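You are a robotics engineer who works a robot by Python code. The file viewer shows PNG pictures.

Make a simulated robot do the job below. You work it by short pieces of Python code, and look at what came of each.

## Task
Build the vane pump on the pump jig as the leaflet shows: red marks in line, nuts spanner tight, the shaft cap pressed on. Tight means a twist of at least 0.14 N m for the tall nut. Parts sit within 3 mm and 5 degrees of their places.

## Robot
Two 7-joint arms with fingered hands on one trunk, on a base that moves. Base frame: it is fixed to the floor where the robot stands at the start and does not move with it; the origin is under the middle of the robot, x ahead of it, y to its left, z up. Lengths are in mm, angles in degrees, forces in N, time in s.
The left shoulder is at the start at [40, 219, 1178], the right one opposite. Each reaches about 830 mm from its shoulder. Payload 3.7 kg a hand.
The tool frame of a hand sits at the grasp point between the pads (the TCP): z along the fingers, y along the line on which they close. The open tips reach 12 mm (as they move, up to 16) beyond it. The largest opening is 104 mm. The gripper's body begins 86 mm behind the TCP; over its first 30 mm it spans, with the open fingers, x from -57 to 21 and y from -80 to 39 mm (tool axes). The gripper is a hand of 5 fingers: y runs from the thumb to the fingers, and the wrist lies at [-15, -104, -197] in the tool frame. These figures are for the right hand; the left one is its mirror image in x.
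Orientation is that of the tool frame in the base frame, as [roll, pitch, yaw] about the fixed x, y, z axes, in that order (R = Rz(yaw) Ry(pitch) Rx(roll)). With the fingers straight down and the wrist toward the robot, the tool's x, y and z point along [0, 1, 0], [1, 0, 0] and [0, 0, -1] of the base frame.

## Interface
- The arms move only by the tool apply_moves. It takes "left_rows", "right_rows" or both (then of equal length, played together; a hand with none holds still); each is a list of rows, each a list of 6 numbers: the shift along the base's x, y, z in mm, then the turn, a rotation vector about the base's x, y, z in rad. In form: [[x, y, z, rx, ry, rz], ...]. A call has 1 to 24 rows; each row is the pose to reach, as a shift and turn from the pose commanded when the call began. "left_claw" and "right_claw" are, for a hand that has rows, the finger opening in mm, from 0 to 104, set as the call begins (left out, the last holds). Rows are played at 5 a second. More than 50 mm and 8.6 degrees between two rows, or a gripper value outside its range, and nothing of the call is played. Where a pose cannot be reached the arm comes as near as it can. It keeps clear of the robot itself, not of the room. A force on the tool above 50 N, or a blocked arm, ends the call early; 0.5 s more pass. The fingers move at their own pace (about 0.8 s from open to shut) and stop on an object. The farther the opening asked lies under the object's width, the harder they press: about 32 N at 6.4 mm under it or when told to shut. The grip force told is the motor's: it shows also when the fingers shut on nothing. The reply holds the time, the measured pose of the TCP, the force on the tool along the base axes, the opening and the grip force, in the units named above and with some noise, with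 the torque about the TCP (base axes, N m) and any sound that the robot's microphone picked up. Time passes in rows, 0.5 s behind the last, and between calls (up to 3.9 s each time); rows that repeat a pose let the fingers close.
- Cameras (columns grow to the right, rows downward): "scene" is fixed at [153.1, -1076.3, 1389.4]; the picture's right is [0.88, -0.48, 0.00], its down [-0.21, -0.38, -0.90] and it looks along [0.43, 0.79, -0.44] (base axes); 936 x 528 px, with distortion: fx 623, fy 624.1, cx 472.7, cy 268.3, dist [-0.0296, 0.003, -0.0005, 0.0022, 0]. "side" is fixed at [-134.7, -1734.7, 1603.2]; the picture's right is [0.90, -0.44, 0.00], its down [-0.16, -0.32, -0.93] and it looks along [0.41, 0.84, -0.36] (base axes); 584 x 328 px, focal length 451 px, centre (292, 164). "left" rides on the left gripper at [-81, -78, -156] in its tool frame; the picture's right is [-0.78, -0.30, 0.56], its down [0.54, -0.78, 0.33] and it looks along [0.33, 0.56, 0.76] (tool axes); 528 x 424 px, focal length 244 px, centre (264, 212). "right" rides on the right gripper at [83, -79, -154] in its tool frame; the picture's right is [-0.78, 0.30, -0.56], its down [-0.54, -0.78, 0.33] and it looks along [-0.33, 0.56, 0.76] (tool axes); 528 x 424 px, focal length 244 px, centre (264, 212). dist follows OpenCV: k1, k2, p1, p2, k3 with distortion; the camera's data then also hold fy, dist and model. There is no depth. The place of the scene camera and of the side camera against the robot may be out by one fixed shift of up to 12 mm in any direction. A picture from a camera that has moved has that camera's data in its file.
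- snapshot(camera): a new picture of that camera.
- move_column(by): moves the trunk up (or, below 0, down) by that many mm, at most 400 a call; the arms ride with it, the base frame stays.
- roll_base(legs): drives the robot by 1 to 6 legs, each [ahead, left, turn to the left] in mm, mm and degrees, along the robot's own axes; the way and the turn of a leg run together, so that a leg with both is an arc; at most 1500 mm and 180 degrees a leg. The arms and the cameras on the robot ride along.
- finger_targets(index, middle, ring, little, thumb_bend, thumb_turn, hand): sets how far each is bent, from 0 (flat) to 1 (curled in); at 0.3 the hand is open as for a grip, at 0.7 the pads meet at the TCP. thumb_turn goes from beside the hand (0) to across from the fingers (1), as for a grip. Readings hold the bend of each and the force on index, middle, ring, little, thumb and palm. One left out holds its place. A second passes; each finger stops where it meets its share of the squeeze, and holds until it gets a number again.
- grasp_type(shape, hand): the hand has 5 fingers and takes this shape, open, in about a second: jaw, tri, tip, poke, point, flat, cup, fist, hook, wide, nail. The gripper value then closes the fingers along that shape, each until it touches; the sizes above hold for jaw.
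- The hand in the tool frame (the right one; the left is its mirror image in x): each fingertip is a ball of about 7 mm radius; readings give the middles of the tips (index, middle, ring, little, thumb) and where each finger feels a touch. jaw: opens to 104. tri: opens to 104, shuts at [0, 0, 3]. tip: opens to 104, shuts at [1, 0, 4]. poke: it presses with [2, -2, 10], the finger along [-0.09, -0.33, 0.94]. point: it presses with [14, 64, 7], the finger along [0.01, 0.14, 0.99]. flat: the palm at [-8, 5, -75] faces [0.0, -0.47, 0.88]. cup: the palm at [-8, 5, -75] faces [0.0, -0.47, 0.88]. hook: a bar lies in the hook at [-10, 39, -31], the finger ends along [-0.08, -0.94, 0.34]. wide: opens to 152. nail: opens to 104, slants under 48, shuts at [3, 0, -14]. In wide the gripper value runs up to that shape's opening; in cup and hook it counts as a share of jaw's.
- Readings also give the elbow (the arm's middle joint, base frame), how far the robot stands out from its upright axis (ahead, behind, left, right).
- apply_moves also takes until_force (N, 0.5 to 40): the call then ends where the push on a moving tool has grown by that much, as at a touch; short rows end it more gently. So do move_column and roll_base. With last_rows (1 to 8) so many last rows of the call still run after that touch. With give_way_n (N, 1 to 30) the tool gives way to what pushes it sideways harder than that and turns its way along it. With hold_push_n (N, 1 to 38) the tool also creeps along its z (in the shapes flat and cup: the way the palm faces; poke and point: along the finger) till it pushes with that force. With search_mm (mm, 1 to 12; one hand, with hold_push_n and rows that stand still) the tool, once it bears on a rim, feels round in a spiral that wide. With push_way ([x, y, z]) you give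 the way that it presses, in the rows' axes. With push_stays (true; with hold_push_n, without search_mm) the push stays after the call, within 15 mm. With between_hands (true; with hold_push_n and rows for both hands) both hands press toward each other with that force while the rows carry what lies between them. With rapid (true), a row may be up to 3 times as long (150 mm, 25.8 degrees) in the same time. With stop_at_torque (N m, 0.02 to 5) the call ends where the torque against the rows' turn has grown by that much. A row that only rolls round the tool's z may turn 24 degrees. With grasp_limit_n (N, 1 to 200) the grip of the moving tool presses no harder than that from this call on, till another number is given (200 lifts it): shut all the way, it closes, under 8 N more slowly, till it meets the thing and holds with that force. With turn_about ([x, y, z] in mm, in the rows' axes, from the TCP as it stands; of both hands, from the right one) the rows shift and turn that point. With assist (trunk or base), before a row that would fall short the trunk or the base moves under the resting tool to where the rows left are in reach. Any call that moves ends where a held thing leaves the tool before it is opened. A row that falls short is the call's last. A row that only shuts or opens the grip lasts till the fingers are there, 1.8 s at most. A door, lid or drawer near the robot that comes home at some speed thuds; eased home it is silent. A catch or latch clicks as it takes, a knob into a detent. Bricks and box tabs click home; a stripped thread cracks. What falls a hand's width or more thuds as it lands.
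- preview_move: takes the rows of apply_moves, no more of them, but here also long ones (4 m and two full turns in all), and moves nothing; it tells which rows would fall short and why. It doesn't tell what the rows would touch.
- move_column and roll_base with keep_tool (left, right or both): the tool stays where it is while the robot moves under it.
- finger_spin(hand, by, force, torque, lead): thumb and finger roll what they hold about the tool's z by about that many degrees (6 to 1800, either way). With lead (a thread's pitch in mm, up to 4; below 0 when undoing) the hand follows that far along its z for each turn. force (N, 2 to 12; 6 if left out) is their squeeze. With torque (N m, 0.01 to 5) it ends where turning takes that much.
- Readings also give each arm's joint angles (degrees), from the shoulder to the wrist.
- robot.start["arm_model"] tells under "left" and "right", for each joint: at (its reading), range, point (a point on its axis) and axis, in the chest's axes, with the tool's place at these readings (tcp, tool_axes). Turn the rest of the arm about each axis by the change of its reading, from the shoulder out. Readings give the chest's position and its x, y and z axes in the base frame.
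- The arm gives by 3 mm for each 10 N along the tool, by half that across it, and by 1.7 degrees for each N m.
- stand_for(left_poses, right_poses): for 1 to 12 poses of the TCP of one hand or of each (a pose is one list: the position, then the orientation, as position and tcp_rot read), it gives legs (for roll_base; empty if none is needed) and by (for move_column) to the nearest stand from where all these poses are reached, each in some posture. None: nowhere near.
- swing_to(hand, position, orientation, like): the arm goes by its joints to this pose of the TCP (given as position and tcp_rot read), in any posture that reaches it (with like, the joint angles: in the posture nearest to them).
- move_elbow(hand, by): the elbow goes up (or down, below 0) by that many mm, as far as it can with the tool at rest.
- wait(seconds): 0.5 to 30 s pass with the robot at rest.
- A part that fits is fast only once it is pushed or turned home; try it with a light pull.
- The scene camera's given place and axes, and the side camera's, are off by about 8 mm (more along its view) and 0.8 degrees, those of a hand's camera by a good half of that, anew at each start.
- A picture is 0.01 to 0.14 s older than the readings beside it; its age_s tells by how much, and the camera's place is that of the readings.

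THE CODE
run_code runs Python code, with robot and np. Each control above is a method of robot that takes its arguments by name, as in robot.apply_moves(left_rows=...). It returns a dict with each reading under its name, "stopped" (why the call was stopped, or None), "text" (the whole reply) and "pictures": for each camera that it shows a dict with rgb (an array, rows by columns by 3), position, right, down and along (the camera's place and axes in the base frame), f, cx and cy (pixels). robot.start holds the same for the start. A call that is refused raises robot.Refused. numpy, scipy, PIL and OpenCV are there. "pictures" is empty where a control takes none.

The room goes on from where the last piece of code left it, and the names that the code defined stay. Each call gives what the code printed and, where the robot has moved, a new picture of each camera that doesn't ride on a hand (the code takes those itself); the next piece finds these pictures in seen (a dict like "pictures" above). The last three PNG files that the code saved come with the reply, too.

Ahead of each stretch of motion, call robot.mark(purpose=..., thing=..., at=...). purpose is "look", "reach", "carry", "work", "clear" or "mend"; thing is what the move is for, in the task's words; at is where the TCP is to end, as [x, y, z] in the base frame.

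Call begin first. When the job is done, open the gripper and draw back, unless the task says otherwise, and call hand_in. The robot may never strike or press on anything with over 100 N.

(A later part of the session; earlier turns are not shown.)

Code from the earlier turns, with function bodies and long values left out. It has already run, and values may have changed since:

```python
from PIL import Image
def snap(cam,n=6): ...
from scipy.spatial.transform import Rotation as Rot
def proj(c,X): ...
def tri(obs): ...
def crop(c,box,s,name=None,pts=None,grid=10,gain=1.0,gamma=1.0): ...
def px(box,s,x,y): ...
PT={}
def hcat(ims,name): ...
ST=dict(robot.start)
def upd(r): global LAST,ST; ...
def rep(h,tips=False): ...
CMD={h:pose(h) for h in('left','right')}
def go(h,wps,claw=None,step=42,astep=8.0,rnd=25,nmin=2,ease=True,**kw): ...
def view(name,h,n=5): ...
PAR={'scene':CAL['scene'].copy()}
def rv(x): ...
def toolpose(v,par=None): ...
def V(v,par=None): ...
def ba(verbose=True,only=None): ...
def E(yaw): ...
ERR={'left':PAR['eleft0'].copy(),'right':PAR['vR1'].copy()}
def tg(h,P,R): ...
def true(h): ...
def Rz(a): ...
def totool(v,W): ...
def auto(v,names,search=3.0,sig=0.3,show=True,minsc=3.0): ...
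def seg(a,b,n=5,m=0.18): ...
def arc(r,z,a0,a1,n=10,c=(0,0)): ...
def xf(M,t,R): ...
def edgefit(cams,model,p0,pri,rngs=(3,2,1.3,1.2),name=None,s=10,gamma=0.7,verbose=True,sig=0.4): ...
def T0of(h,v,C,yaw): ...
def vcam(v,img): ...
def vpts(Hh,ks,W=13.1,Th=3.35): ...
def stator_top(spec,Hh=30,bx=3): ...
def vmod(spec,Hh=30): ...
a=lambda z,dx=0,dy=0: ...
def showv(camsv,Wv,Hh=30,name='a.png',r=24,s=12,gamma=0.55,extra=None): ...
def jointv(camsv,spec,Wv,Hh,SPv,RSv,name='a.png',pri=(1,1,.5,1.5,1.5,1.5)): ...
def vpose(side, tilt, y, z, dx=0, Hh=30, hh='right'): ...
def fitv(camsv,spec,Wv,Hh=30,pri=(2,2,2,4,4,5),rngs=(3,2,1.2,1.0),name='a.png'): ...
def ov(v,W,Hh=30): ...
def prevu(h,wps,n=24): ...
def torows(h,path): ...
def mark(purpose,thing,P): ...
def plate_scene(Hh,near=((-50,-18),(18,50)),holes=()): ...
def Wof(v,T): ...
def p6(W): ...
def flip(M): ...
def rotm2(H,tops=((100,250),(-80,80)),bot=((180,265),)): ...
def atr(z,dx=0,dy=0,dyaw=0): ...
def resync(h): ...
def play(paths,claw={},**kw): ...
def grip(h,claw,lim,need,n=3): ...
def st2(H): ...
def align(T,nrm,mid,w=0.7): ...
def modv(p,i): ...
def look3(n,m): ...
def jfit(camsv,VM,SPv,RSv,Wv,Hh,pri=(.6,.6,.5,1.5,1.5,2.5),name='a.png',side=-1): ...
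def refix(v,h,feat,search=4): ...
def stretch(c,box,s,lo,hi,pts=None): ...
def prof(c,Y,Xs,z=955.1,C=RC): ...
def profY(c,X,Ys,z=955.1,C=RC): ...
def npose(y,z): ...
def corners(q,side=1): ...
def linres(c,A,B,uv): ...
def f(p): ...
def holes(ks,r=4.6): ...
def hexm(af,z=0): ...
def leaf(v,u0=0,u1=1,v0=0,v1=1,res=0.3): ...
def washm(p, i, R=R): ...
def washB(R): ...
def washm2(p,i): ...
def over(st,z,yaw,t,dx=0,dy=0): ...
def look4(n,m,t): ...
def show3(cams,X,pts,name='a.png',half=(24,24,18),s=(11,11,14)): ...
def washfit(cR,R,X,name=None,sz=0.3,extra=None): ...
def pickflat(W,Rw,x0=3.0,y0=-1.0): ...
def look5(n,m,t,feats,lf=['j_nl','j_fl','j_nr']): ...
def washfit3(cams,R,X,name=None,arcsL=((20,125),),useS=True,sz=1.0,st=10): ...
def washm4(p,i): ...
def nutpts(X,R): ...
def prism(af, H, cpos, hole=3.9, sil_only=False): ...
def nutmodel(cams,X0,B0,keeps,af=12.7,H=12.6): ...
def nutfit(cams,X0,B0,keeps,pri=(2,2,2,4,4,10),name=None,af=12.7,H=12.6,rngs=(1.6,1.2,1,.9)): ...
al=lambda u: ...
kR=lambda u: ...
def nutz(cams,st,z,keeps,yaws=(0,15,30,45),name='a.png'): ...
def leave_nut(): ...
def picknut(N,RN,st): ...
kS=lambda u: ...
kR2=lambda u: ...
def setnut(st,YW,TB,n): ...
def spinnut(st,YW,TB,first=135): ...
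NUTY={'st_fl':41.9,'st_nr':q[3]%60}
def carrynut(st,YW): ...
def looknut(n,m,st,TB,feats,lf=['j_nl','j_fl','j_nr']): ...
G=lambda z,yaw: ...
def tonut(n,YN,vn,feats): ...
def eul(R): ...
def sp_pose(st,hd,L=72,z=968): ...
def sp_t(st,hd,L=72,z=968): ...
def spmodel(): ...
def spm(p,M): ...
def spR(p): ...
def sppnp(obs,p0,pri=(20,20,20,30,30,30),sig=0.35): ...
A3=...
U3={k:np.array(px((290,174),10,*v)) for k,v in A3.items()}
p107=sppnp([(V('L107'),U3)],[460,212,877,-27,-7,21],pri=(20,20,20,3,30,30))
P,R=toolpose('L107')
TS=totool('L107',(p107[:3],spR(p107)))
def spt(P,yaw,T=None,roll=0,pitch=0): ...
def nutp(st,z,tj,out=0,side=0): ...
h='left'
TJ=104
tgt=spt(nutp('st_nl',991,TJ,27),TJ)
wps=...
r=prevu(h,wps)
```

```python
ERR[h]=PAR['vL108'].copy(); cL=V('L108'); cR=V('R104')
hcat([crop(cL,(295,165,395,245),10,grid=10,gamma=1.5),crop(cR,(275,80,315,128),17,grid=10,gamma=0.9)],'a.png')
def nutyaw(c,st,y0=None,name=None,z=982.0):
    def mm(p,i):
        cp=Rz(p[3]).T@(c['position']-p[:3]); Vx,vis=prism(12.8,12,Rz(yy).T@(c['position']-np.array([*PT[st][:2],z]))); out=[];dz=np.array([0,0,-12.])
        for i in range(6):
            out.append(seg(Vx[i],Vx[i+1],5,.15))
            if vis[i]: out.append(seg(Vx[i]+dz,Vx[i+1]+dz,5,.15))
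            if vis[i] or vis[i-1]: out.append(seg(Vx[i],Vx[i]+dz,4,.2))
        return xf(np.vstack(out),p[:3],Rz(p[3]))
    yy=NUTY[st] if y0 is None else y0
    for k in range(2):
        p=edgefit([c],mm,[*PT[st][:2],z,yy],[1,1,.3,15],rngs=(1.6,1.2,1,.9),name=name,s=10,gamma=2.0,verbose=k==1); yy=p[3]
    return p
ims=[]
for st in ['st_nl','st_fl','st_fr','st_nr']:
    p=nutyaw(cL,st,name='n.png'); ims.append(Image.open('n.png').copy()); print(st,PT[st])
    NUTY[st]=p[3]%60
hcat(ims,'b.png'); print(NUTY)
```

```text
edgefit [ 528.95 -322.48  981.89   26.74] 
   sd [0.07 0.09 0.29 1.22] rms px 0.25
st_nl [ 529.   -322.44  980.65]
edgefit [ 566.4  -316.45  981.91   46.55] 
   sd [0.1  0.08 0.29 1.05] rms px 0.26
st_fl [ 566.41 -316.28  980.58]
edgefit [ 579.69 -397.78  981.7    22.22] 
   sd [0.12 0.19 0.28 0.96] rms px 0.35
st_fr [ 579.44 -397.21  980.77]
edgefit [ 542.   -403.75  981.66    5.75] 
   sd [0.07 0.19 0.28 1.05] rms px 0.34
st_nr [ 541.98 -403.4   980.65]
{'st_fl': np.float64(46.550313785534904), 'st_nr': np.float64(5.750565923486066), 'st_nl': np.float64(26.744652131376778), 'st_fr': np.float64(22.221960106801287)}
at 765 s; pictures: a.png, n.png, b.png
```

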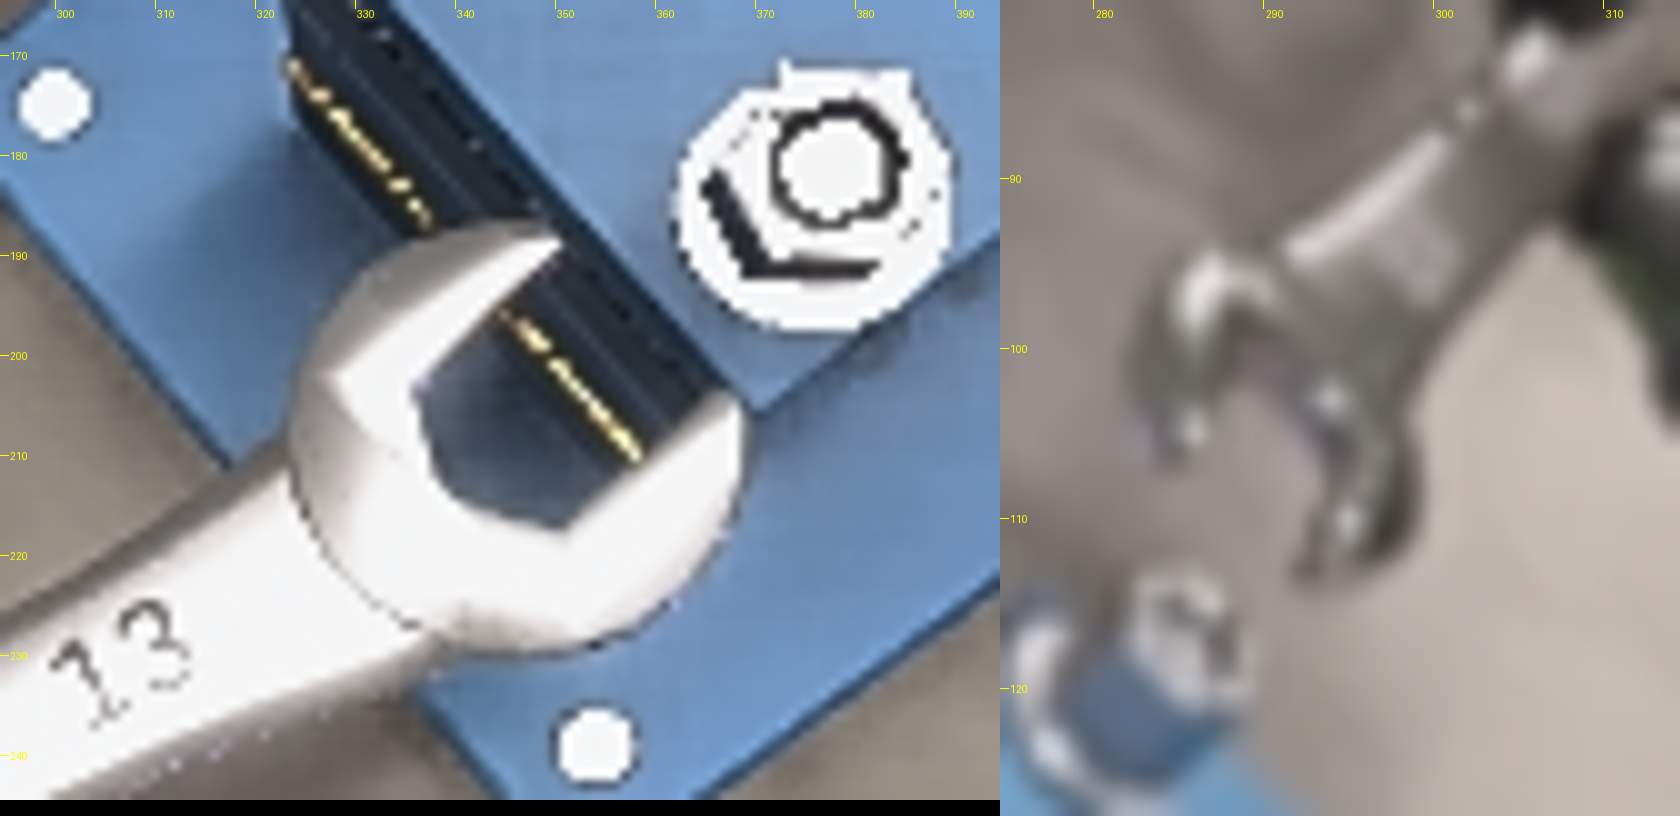

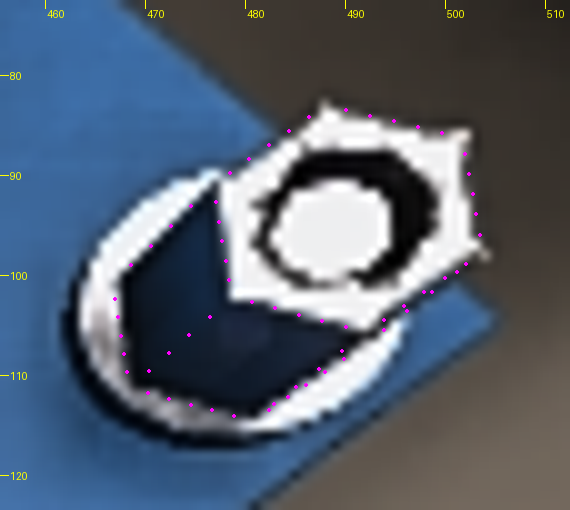

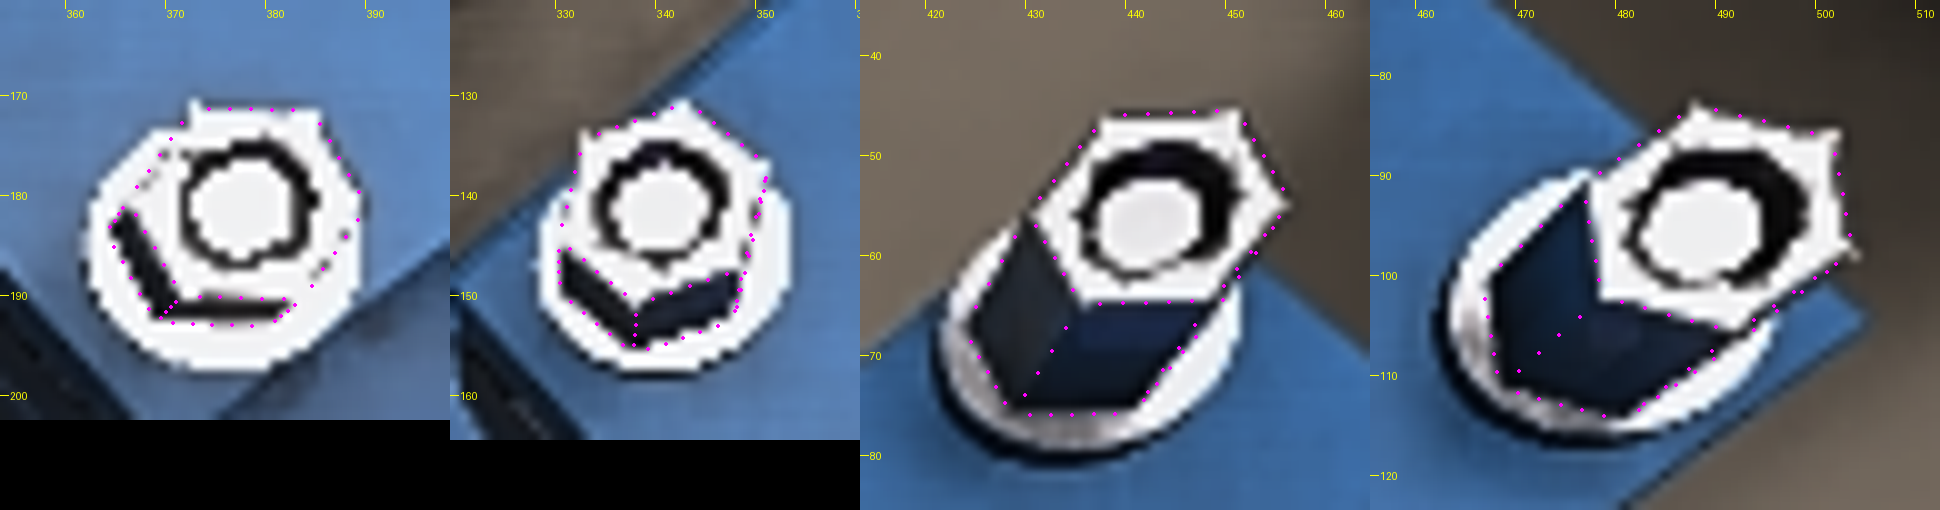

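```python
A4={'a':(412,388),'b':(567,532),'d':(565,238),'c':(727,388),'1t':(72,650),'1l':(93,724),'3c':(166,645),'3b':(153,686),'3t':(124,620)}
U4={k:np.array(px((295,165),10,*v)) for k,v in A4.items()}
W=Wof('L108',TS); e=Rot.from_matrix(W[1]).as_euler('ZYX',degrees=True); print(W[0],e)
p108=sppnp([(cL,U4)],[*W[0],0,0,104],pri=(20,20,20,6,3,30))
def sphead(side=None):
    A=[seg((-9,6.8,0),(3.7,6.8,0),7,.08),seg((-9,-6.8,0),(3.7,-6.8,0),7,.08),seg((3.7,6.8,0),(6.8,1.5,0),3,.25),seg((3.7,-6.8,0),(6.8,-1.5,0),3,.25),arc(14.2,-1,-130,-55,9,(1.5,0)),arc(14.2,0,-40,10,6,(1.5,0)),arc(14.2,-1,35,130,11,(1.5,0))]
    return np.vstack(A)
SH=sphead()
def spx(p,M): return xf(M,np.array(p[:3]),spR(p))
ims=[]
for dz in (-3,0,3):
    d=(p108[:3]-cL['position']); q=p108.copy(); q[:3]+=d/d[2]*dz
    M=np.vstack([SH,xf(SH[:14],np.array([0,0,-5.]),np.eye(3))])
    ims.append(crop(cR,(275,80,315,128),14,pts=proj(cR,spx(q,M)[:,:3]),gamma=0.9))
hcat(ims,'a.png')
q=edgefit([cL],lambda p,i:spx(p,SH),p108,[2,2,2,3,3,3],name='b.png',s=12,rngs=(1.5,1.2,1),gamma=1.2)
```

```text
[ 523.26 -295.7   989.2 ] [103.94  -0.02  -0.14]
[ 523.44 -296.58  985.45    3.05    0.75  103.9 ] 
 sd [0.12 0.13 0.86 4.14 2.23 0.3 ] rms 0.290504716021038
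edgefit [ 523.44 -296.11  989.56   -0.86    2.12  102.75] 
   sd [0.07 0.09 0.66 2.27 2.59 0.98] rms px 0.27
at 765 s; pictures: a.png, b.png
```

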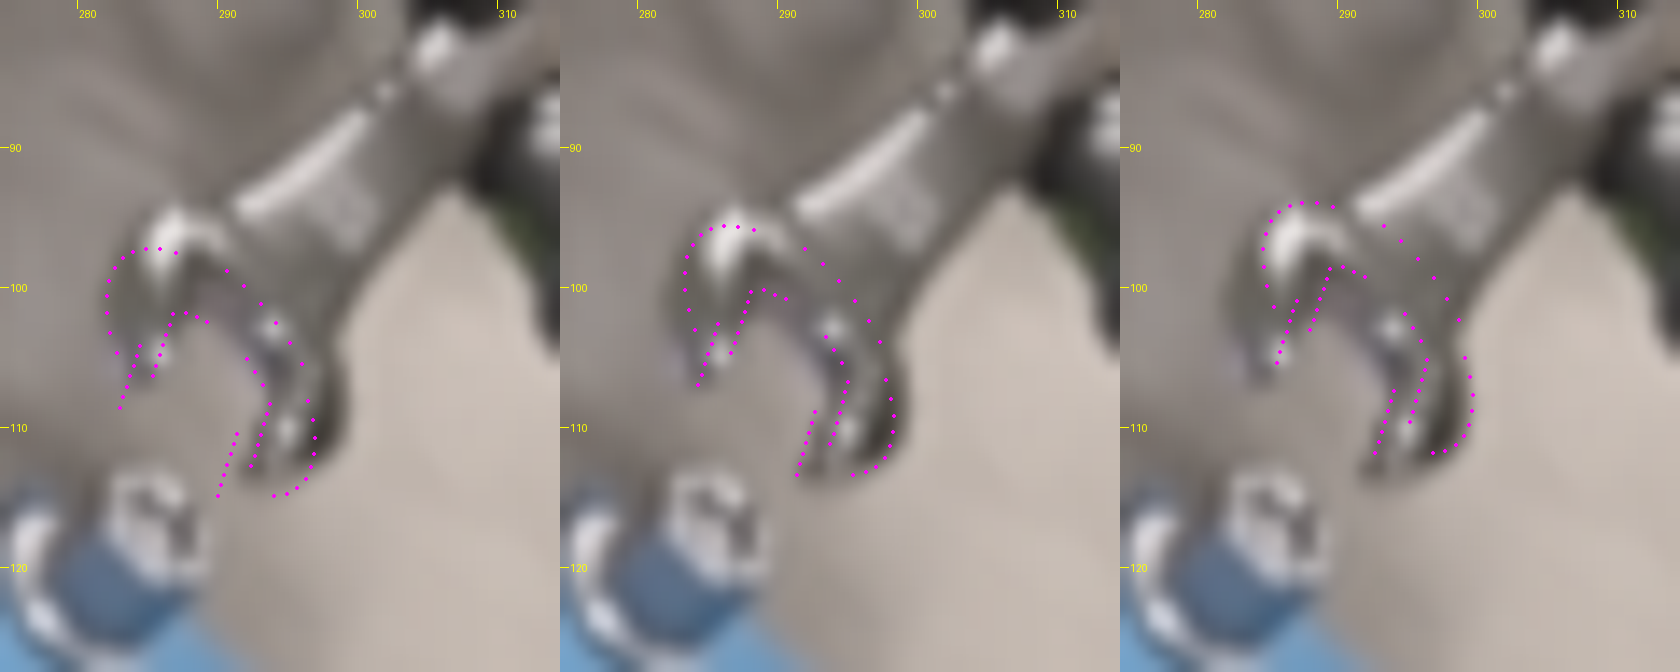

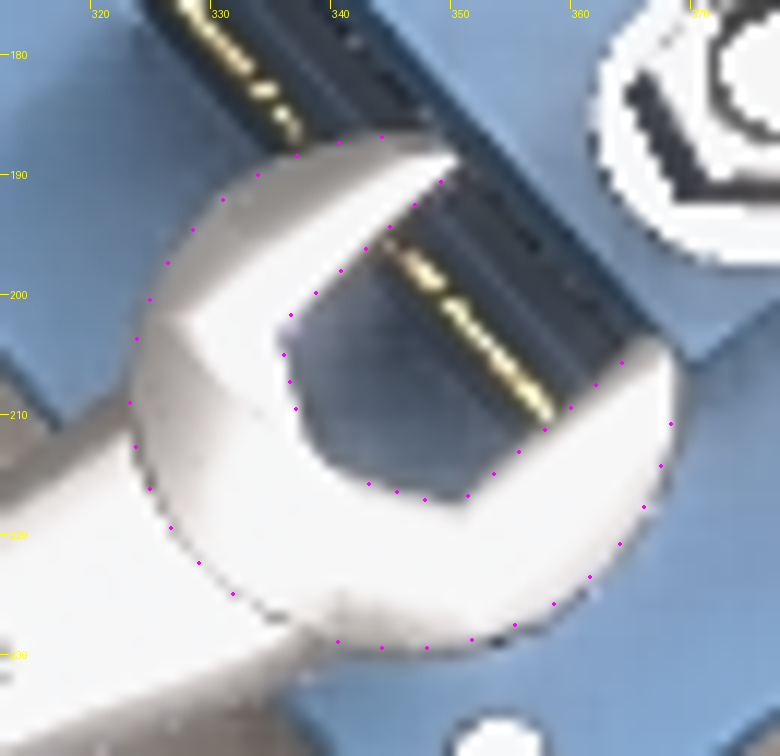

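```python
ps=np.array([523.44,-296.35,987.2,0,-1,103.7]); TS=totool('L108',(ps[:3],spR(ps))); print(TS[0])
st='st_nl'; TJ=NUTY[st]+90
r=prevu(h,[spt(nutp(st,979,TJ,21),TJ),spt(nutp(st,979,TJ,0),TJ),spt(nutp(st,979,TJ-30,0),TJ-30),spt(nutp(st,979,TJ-60,0),TJ-60)]); assert 'every row is in reach' in r['text']
go(h,[spt(nutp(st,979,TJ,20),TJ)],step=8,astep=5); rep(h,True)
LN=[109]; 
def look_sp(st,fitnut=True,rcam=True,feats=['j_nl','j_fl','j_nr','j_fr'],M=None):
    n='L%d'%LN[0]; rn='Rs%d'%LN[0]; LN[0]+=1
    view(n,'left',8); auto(n,feats,3,minsc=7,show=False); ba(False); ERR['left']=PAR['v'+n].copy(); c=V(n)
    W=Wof(n,TS); e=Rot.from_matrix(Rz(-15)@np.eye(3)).as_euler('ZYX'); Rs=W[1]@Rz(-15); y,pt,rl=Rot.from_matrix(Rs).as_euler('ZYX',degrees=True)
    p0=np.array([*W[0],rl,pt,y+15]); print(n,'err',ERR['left'],'\npredicted',p0)
    Mh=SH if M is None else M
    q=edgefit([c],lambda p,i:spx(p,Mh),p0,[2,2,.01,.01,.01,1.5],rngs=(2,1.4,1.1,1),gamma=1.2)
    pts=[spx(q,Mh)[:,:3]]; pn=None
    if fitnut: pn=nutyaw(c,st); pts.append(xf(hexm(12.8),pn[:3],Rz(pn[3]))[:,:3])
    u=proj(c,(q[:3]+PT[st])/2)[0].astype(int)
    ims=[crop(c,(u[0]-42,u[1]-42,u[0]+42,u[1]+42),9,pts=proj(c,np.vstack(pts)),gamma=1.5)]
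    if rcam:
        view(rn,'right',8); PAR['v'+rn]=ERR['right'].copy(); cr=V(rn); u=proj(cr,(q[:3]+PT[st])/2)[0].astype(int)
        ims.append(crop(cr,(u[0]-24,u[1]-24,u[0]+24,u[1]+24),15,pts=proj(cr,spx(q,SH)[::2,:3]),gamma=0.9))
    hcat(ims,'a.png')
    N=PT[st] if pn is None else pn; d=q[:2]-N[:2]; a,b=E(q[5]); print('jaw out %.2f side %.2f'%(d@a[:2],d@b[:2]),'yaw',q[5], '' if pn is None else 'nut %.1f diff %.1f'%(pn[3]%60,(q[5]-pn[3])%60-30))
    return n,q,pn
ERR['right']=PAR['vR104'].copy()
n,q,pn=look_sp(st)
```

```text
[-73.35   0.7    2.19]
11 rows: every row is in reach
left fingertips at the last pose, as now bent (base frame): [[587.0, -282.0, 976.0], [607.0, -275.0, 1021.0], [620.0, -263.0, 1025.0], [629.0, -254.0, 1029.0], [575.0, -268.0, 987.0]]
ENDED EARLY stopped in row 4 (left hand): the held thing left the tool; the commanded pose is now the measured one
left t 766.0 P [ 514.3 -227.5  975.3] yaw 2.5 z [-0.38 -0.19 -0.91] F [0.4, -0.5, 1.1] T [0.01, -0.01, -0.02] w 0.0 ff [0.0, 0.1, 0.0, 0.0, 0.1, 0.0] q [97.3, 45.6, -106.5, 131.1, 71.3, -69.8, 96.9] stop stopped in row 4 (left hand): the held thing left the tool; the commanded pose is now the measured one
  tips [[-4.4, 4.3, -13.2], [8.1, -2.7, -56.6], [25.7, -3.9, -64.1], [36.9, -5.9, -68.7], [-3.0, -5.1, -17.8]] bend [0.76, 1.0, 1.0, 1.0, 1.0, 1.0]
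L109 err [-0.97 -1.75  2.84 -0.25  0.02  0.26] 
predicted [ 522.5  -300.43  985.16   -0.11   -0.46  108.3 ]
edgefit [ 522.18 -300.94  985.16   -0.11   -0.46  108.09] 
   sd [0.12 0.25 0.01 0.01 0.01 1.24] rms px 0.19
edgefit [ 528.8  -322.47  981.86   26.89] 
   sd [0.07 0.09 0.29 1.23] rms px 0.27
jaw out 22.51 side -0.39 yaw 108.08597934180291 nut 26.9 diff -8.8
at 766 s; pictures: scene, side, a.png
```

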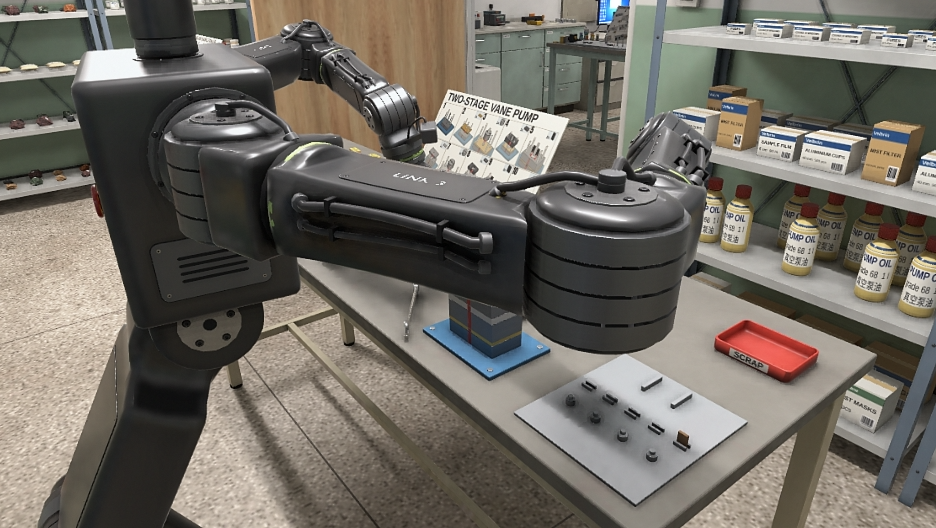

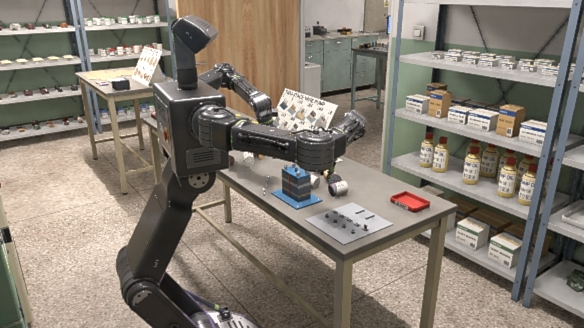

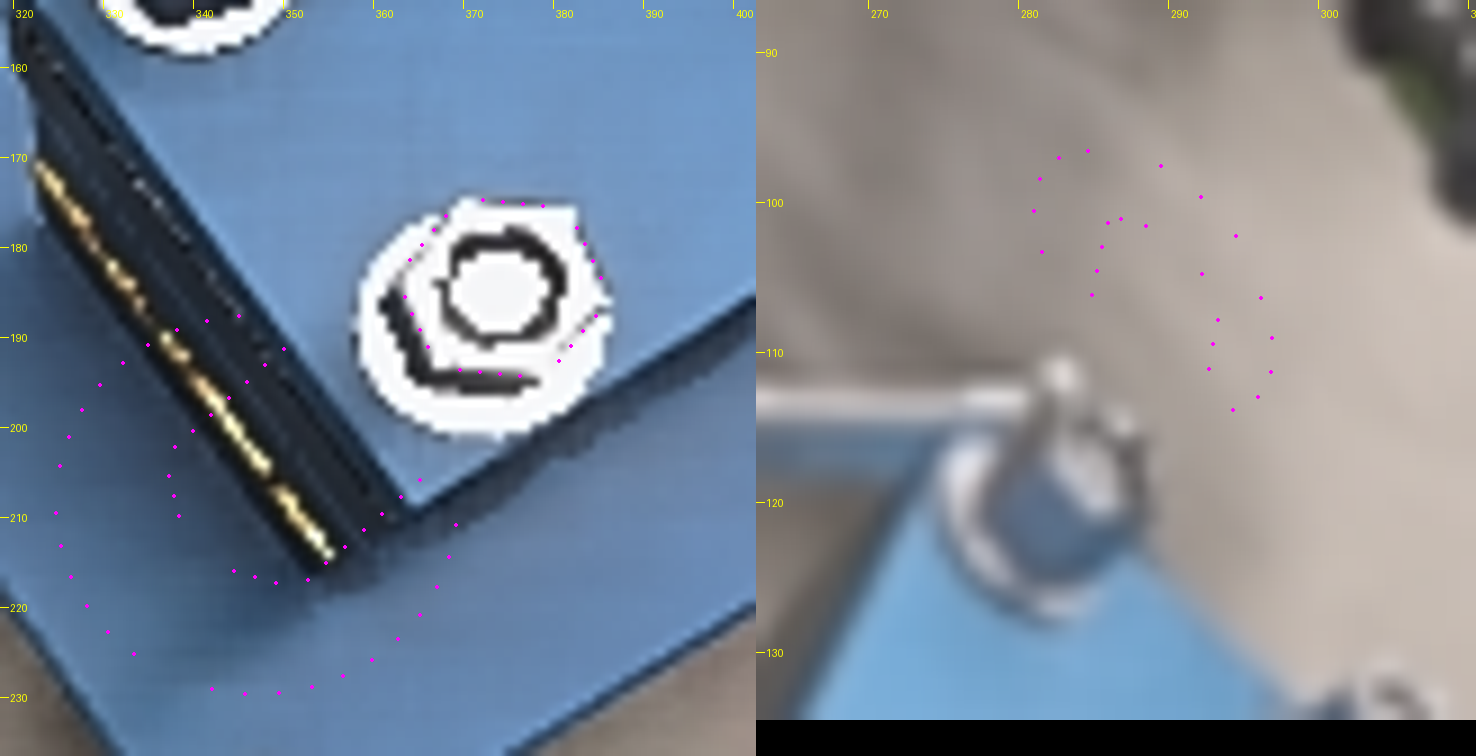

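```python
print(LAST['text'][-500:])
S=snap('scene',6); sd=snap('side',6); l=snap('left',6); rr=snap('right',6)
hcat([crop(S,(250,200,600,528),2.6,grid=50),crop(sd,(180,120,380,328),4,grid=20)],'a.png')
hcat([crop(l,(0,0,528,424),1.7,grid=50),crop(rr,(0,0,528,424),1.7,grid=50)],'b.png')
```

```text
0.1, 104.2, 121.6, -70.0, -63.9]
right_elbow: [378.7, -819.1, 1225.7]
left joints allow a turn about the tool's z of: [240.0, -130.0]
trunk travel left (down, up): [-468.0, 4.0]
robot x, y, heading: [168.8, -328.5, 0.0]
stands out: [493.0, 291.0, 501.0, 557.0]
chest position: [172.4, -328.6, 1229.8]
chest axes: [[1.0, 0.0013, -0.0024], [-0.0013, 1.0, 0.0005], [0.0024, -0.0005, 1.0]]
heard: thud
stopped in row 4 (left hand): the held thing left the tool; the commanded pose is now the measured one
at 766 s; pictures: a.png, b.png
```

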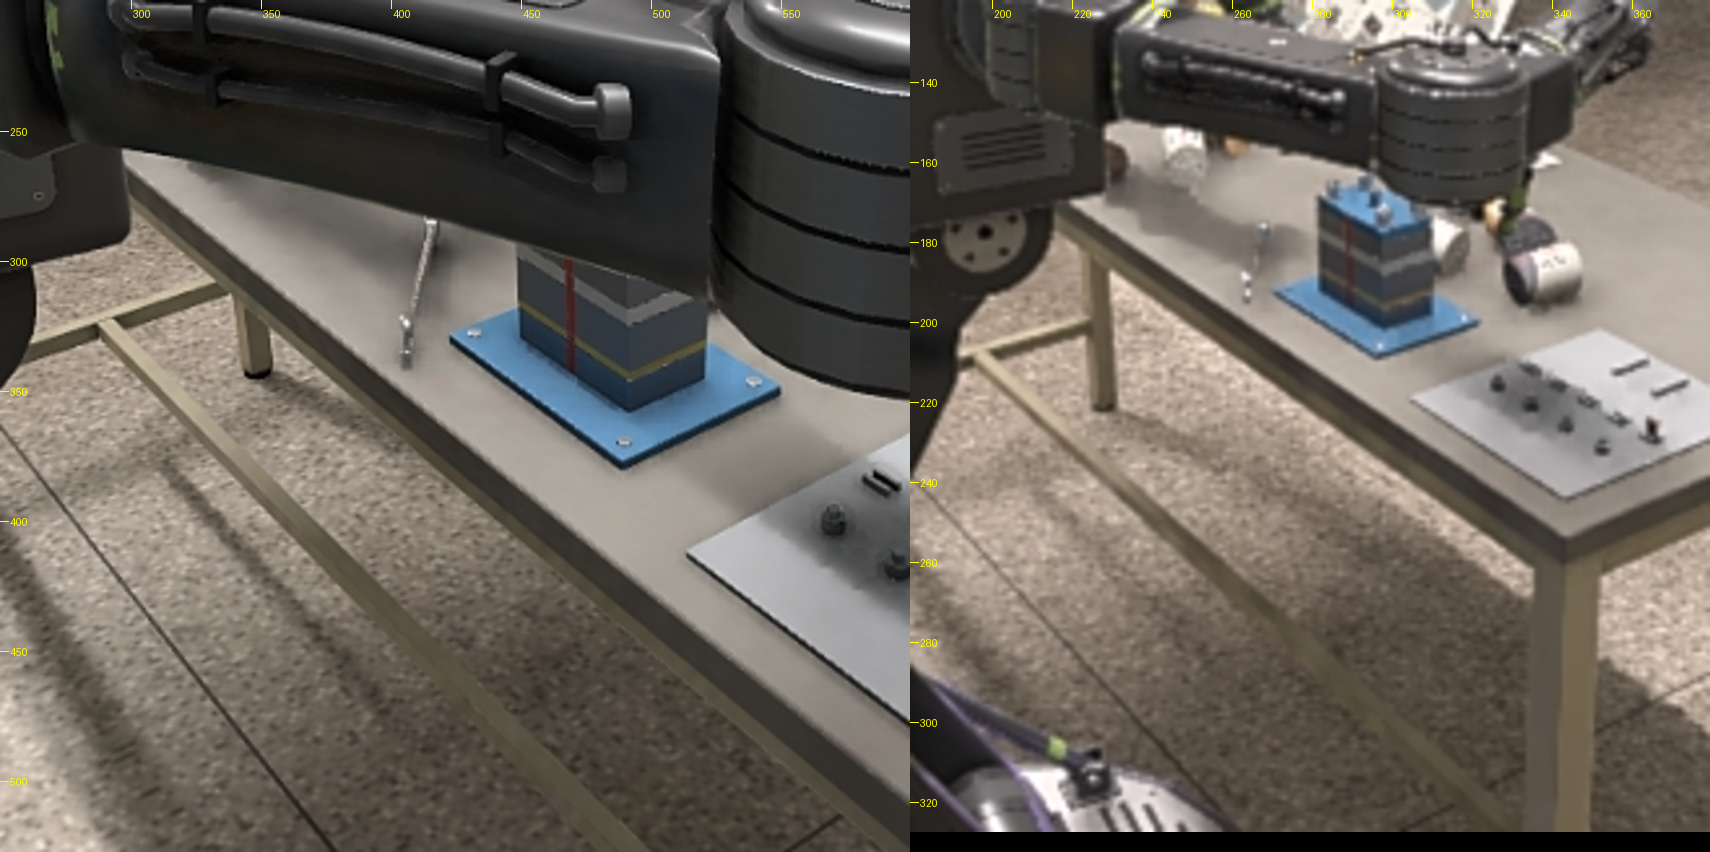

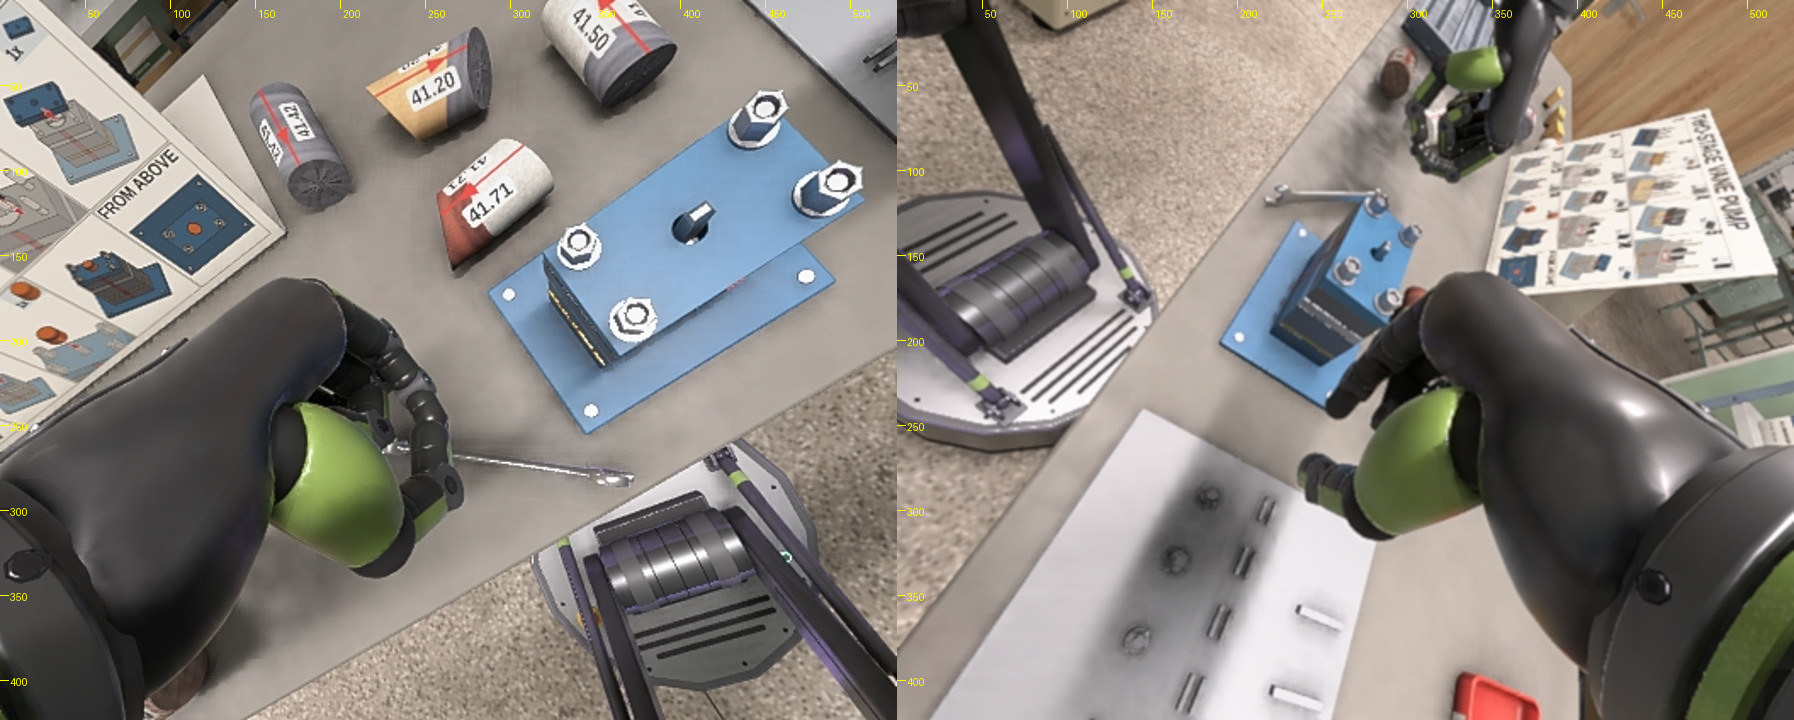

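```python
resync('left'); view('L120','left',10); auto('L120',['j_nl','j_fl','j_nr'],3,minsc=7,show=False); view('R105','right',10); auto('R105',['j_nl','j_nr'],3,minsc=5,show=False); ba(False); print(PAR['vL120'],PAR['vR105']); S=snap('scene',12)
cL=V('L120'); cR=V('R105'); cS=vcam('S0',S)
hcat([crop(cS,(385,275,440,350),11,grid=10,gamma=0.9),crop(cR,(205,90,305,140),11,grid=10,gamma=0.9)],'a.png')
crop(cL,(215,240,385,305),10,'b.png',grid=10,gamma=1.0)
```

```text
[-1.22 -1.71  2.57 -0.25  0.    0.29] [-1.74 -1.03 -2.34  0.44 -1.   -1.63]
at 766 s; pictures: a.png, b.png
```

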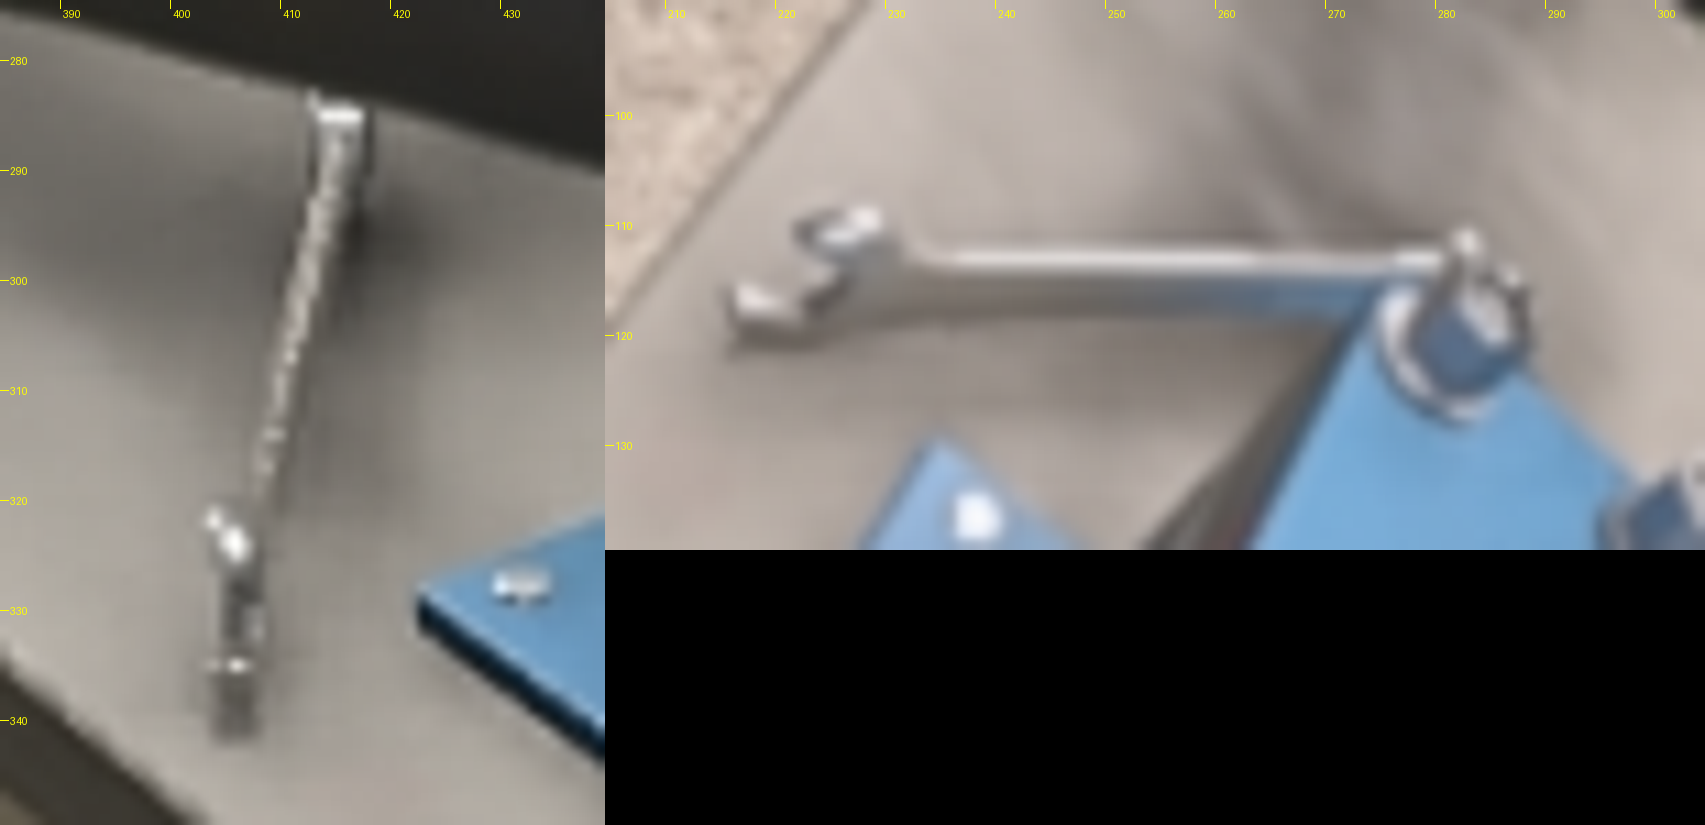

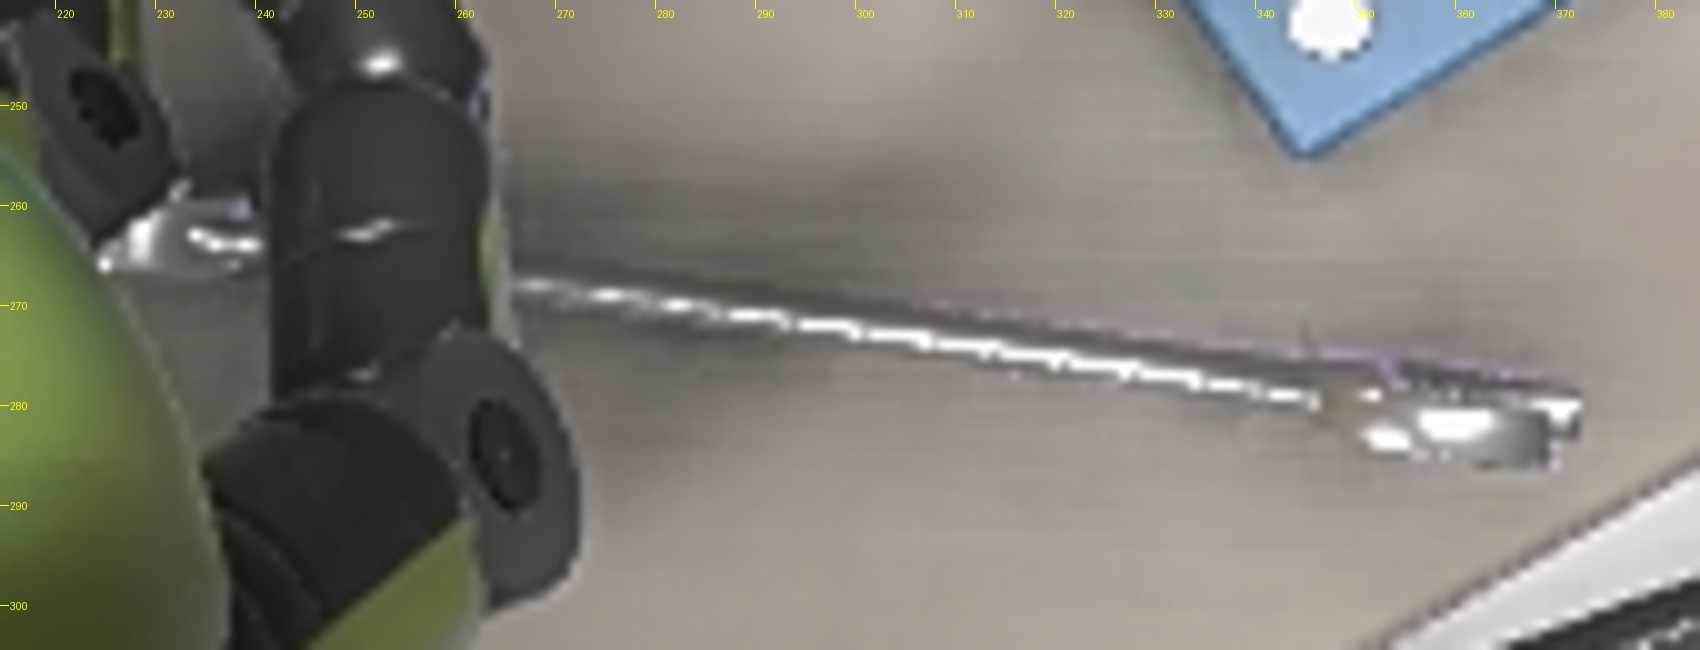

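```python
def standR(p): # p: x,y,z(head centre, mid-plane), yaw of handle, slope, lean
    hd=E(p[3])[0]; B=np.stack([hd,[0,0,-1.],np.cross(hd,[0,0,-1.])],1)
    return B@rv([p[5],0,p[4]])@Rz(15)
def outline(z):
    S=[]
    for sg in (1,-1):
        s=np.linspace(18,132,14); w=np.interp(s,[12,25,45,70,110,140],[9.0,7.4,6.2,5.6,5.6,6.6])*sg
        p=np.stack([s,w,0*s+z*0.8],1); t=np.gradient(p,axis=0); t/=np.linalg.norm(t,axis=1)[:,None]
        S.append(xf(np.hstack([p,t]),np.array([1.5,0,0]),Rz(-15)))
    H=sphead().copy(); H[:,2]=z
    ring=xf(arc(10.5,z*1.7,0,330,12,(149.5,0)),np.array([1.5,0,0]),Rz(-15))
    return np.vstack([H]+S+[ring])
OL=np.vstack([outline(2.5),outline(-2.5)])
Xh,e1=tri([(cS,(405.8,331.5)),(cL,(361,280.2)),(cR,(222.8,114.6))]); Xr,e2=tri([(cS,(415.2,289)),(cL,(233.5,262.2))]); print(Xh,e1,Xr,e2,np.linalg.norm(Xr-Xh))
pst=np.array([*Xh,np.degrees(np.arctan2(*(Xr-Xh)[1::-1])),1.4,0]); print(pst)
pts=xf(OL,pst[:3],standR(pst))[:,:3]
hcat([crop(cS,(385,275,440,350),9,pts=proj(cS,pts),gamma=0.9),crop(cR,(205,90,305,140),12,pts=proj(cR,pts),gamma=0.9)],'a.png')
crop(cL,(215,240,385,305),10,'b.png',pts=proj(cL,pts))
def Rup(d): z=E(d)[0]; y=np.array([0,0,-1.]); return np.stack([np.cross(y,z),y,z],1)
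def up_pose(st,hd,al,L=80,z=977): return np.array([*(PT[st][:2]+L*E(hd)[0][:2]),z]),Rup(hd+90+al)
for al in (25,10):
  for nm,ch in [('all',[('st_fl',121.6),('st_nl',161.7),('st_nr',200.8),('st_fr',277)]),('fl',[('st_fl',121.6)]),('nl162',[('st_nl',161.7)]),('nl222',[('st_nl',221.7)]),('nr201',[('st_nr',200.8)]),('nr261',[('st_nr',260.8)]),('fr',[('st_fr',277)])]:
    ps=[[*P,*eul(R)] for st,hd in ch for P,R in [up_pose(st,hd,al),up_pose(st,hd-30,al)]]
    print(al,nm,robot.stand_for(left_poses=[[float(x) for x in p] for p in ps])['text'].replace('\n',' '))
```

```text
[ 452.76 -289.71  873.64] [array([-0.3, -0.8]), array([-0.1,  0.5]), array([-0.4,  0.9])] [ 525.25 -161.39  870.41] [array([0., 0.]), array([-0. ,  0.1])] 147.41626207331217
[ 452.76 -289.71  873.64   60.53    1.4     0.  ]
25 all legs: [[-75.0, 75.0, 0.0], [0.0, 0.0, -30.0]] by: 0.0
25 fl legs: [[75.0, 0.0, 0.0]] by: 0.0
25 nl162 legs: [] by: 0.0
25 nl222 legs: [[-75.0, 0.0, 0.0]] by: 0.0
25 nr201 legs: [] by: 0.0
25 nr261 legs: [[0.0, 0.0, -15.0]] by: 0.0
25 fr legs: [[0.0, -75.0, 0.0]] by: 0.0
10 all legs: [[-75.0, 75.0, 0.0], [0.0, 0.0, -30.0]] by: 0.0
10 fl legs: [[75.0, 0.0, 0.0]] by: -100.0
10 nl162 legs: [] by: 0.0
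10 nl222 legs: [[-75.0, 0.0, 0.0]] by: 0.0
10 nr201 legs: [] by: 0.0
10 nr261 legs: [] by: 0.0
10 fr legs: [[0.0, -75.0, 0.0]] by: 0.0
at 766 s; pictures: scene, side, a.png, b.png
```

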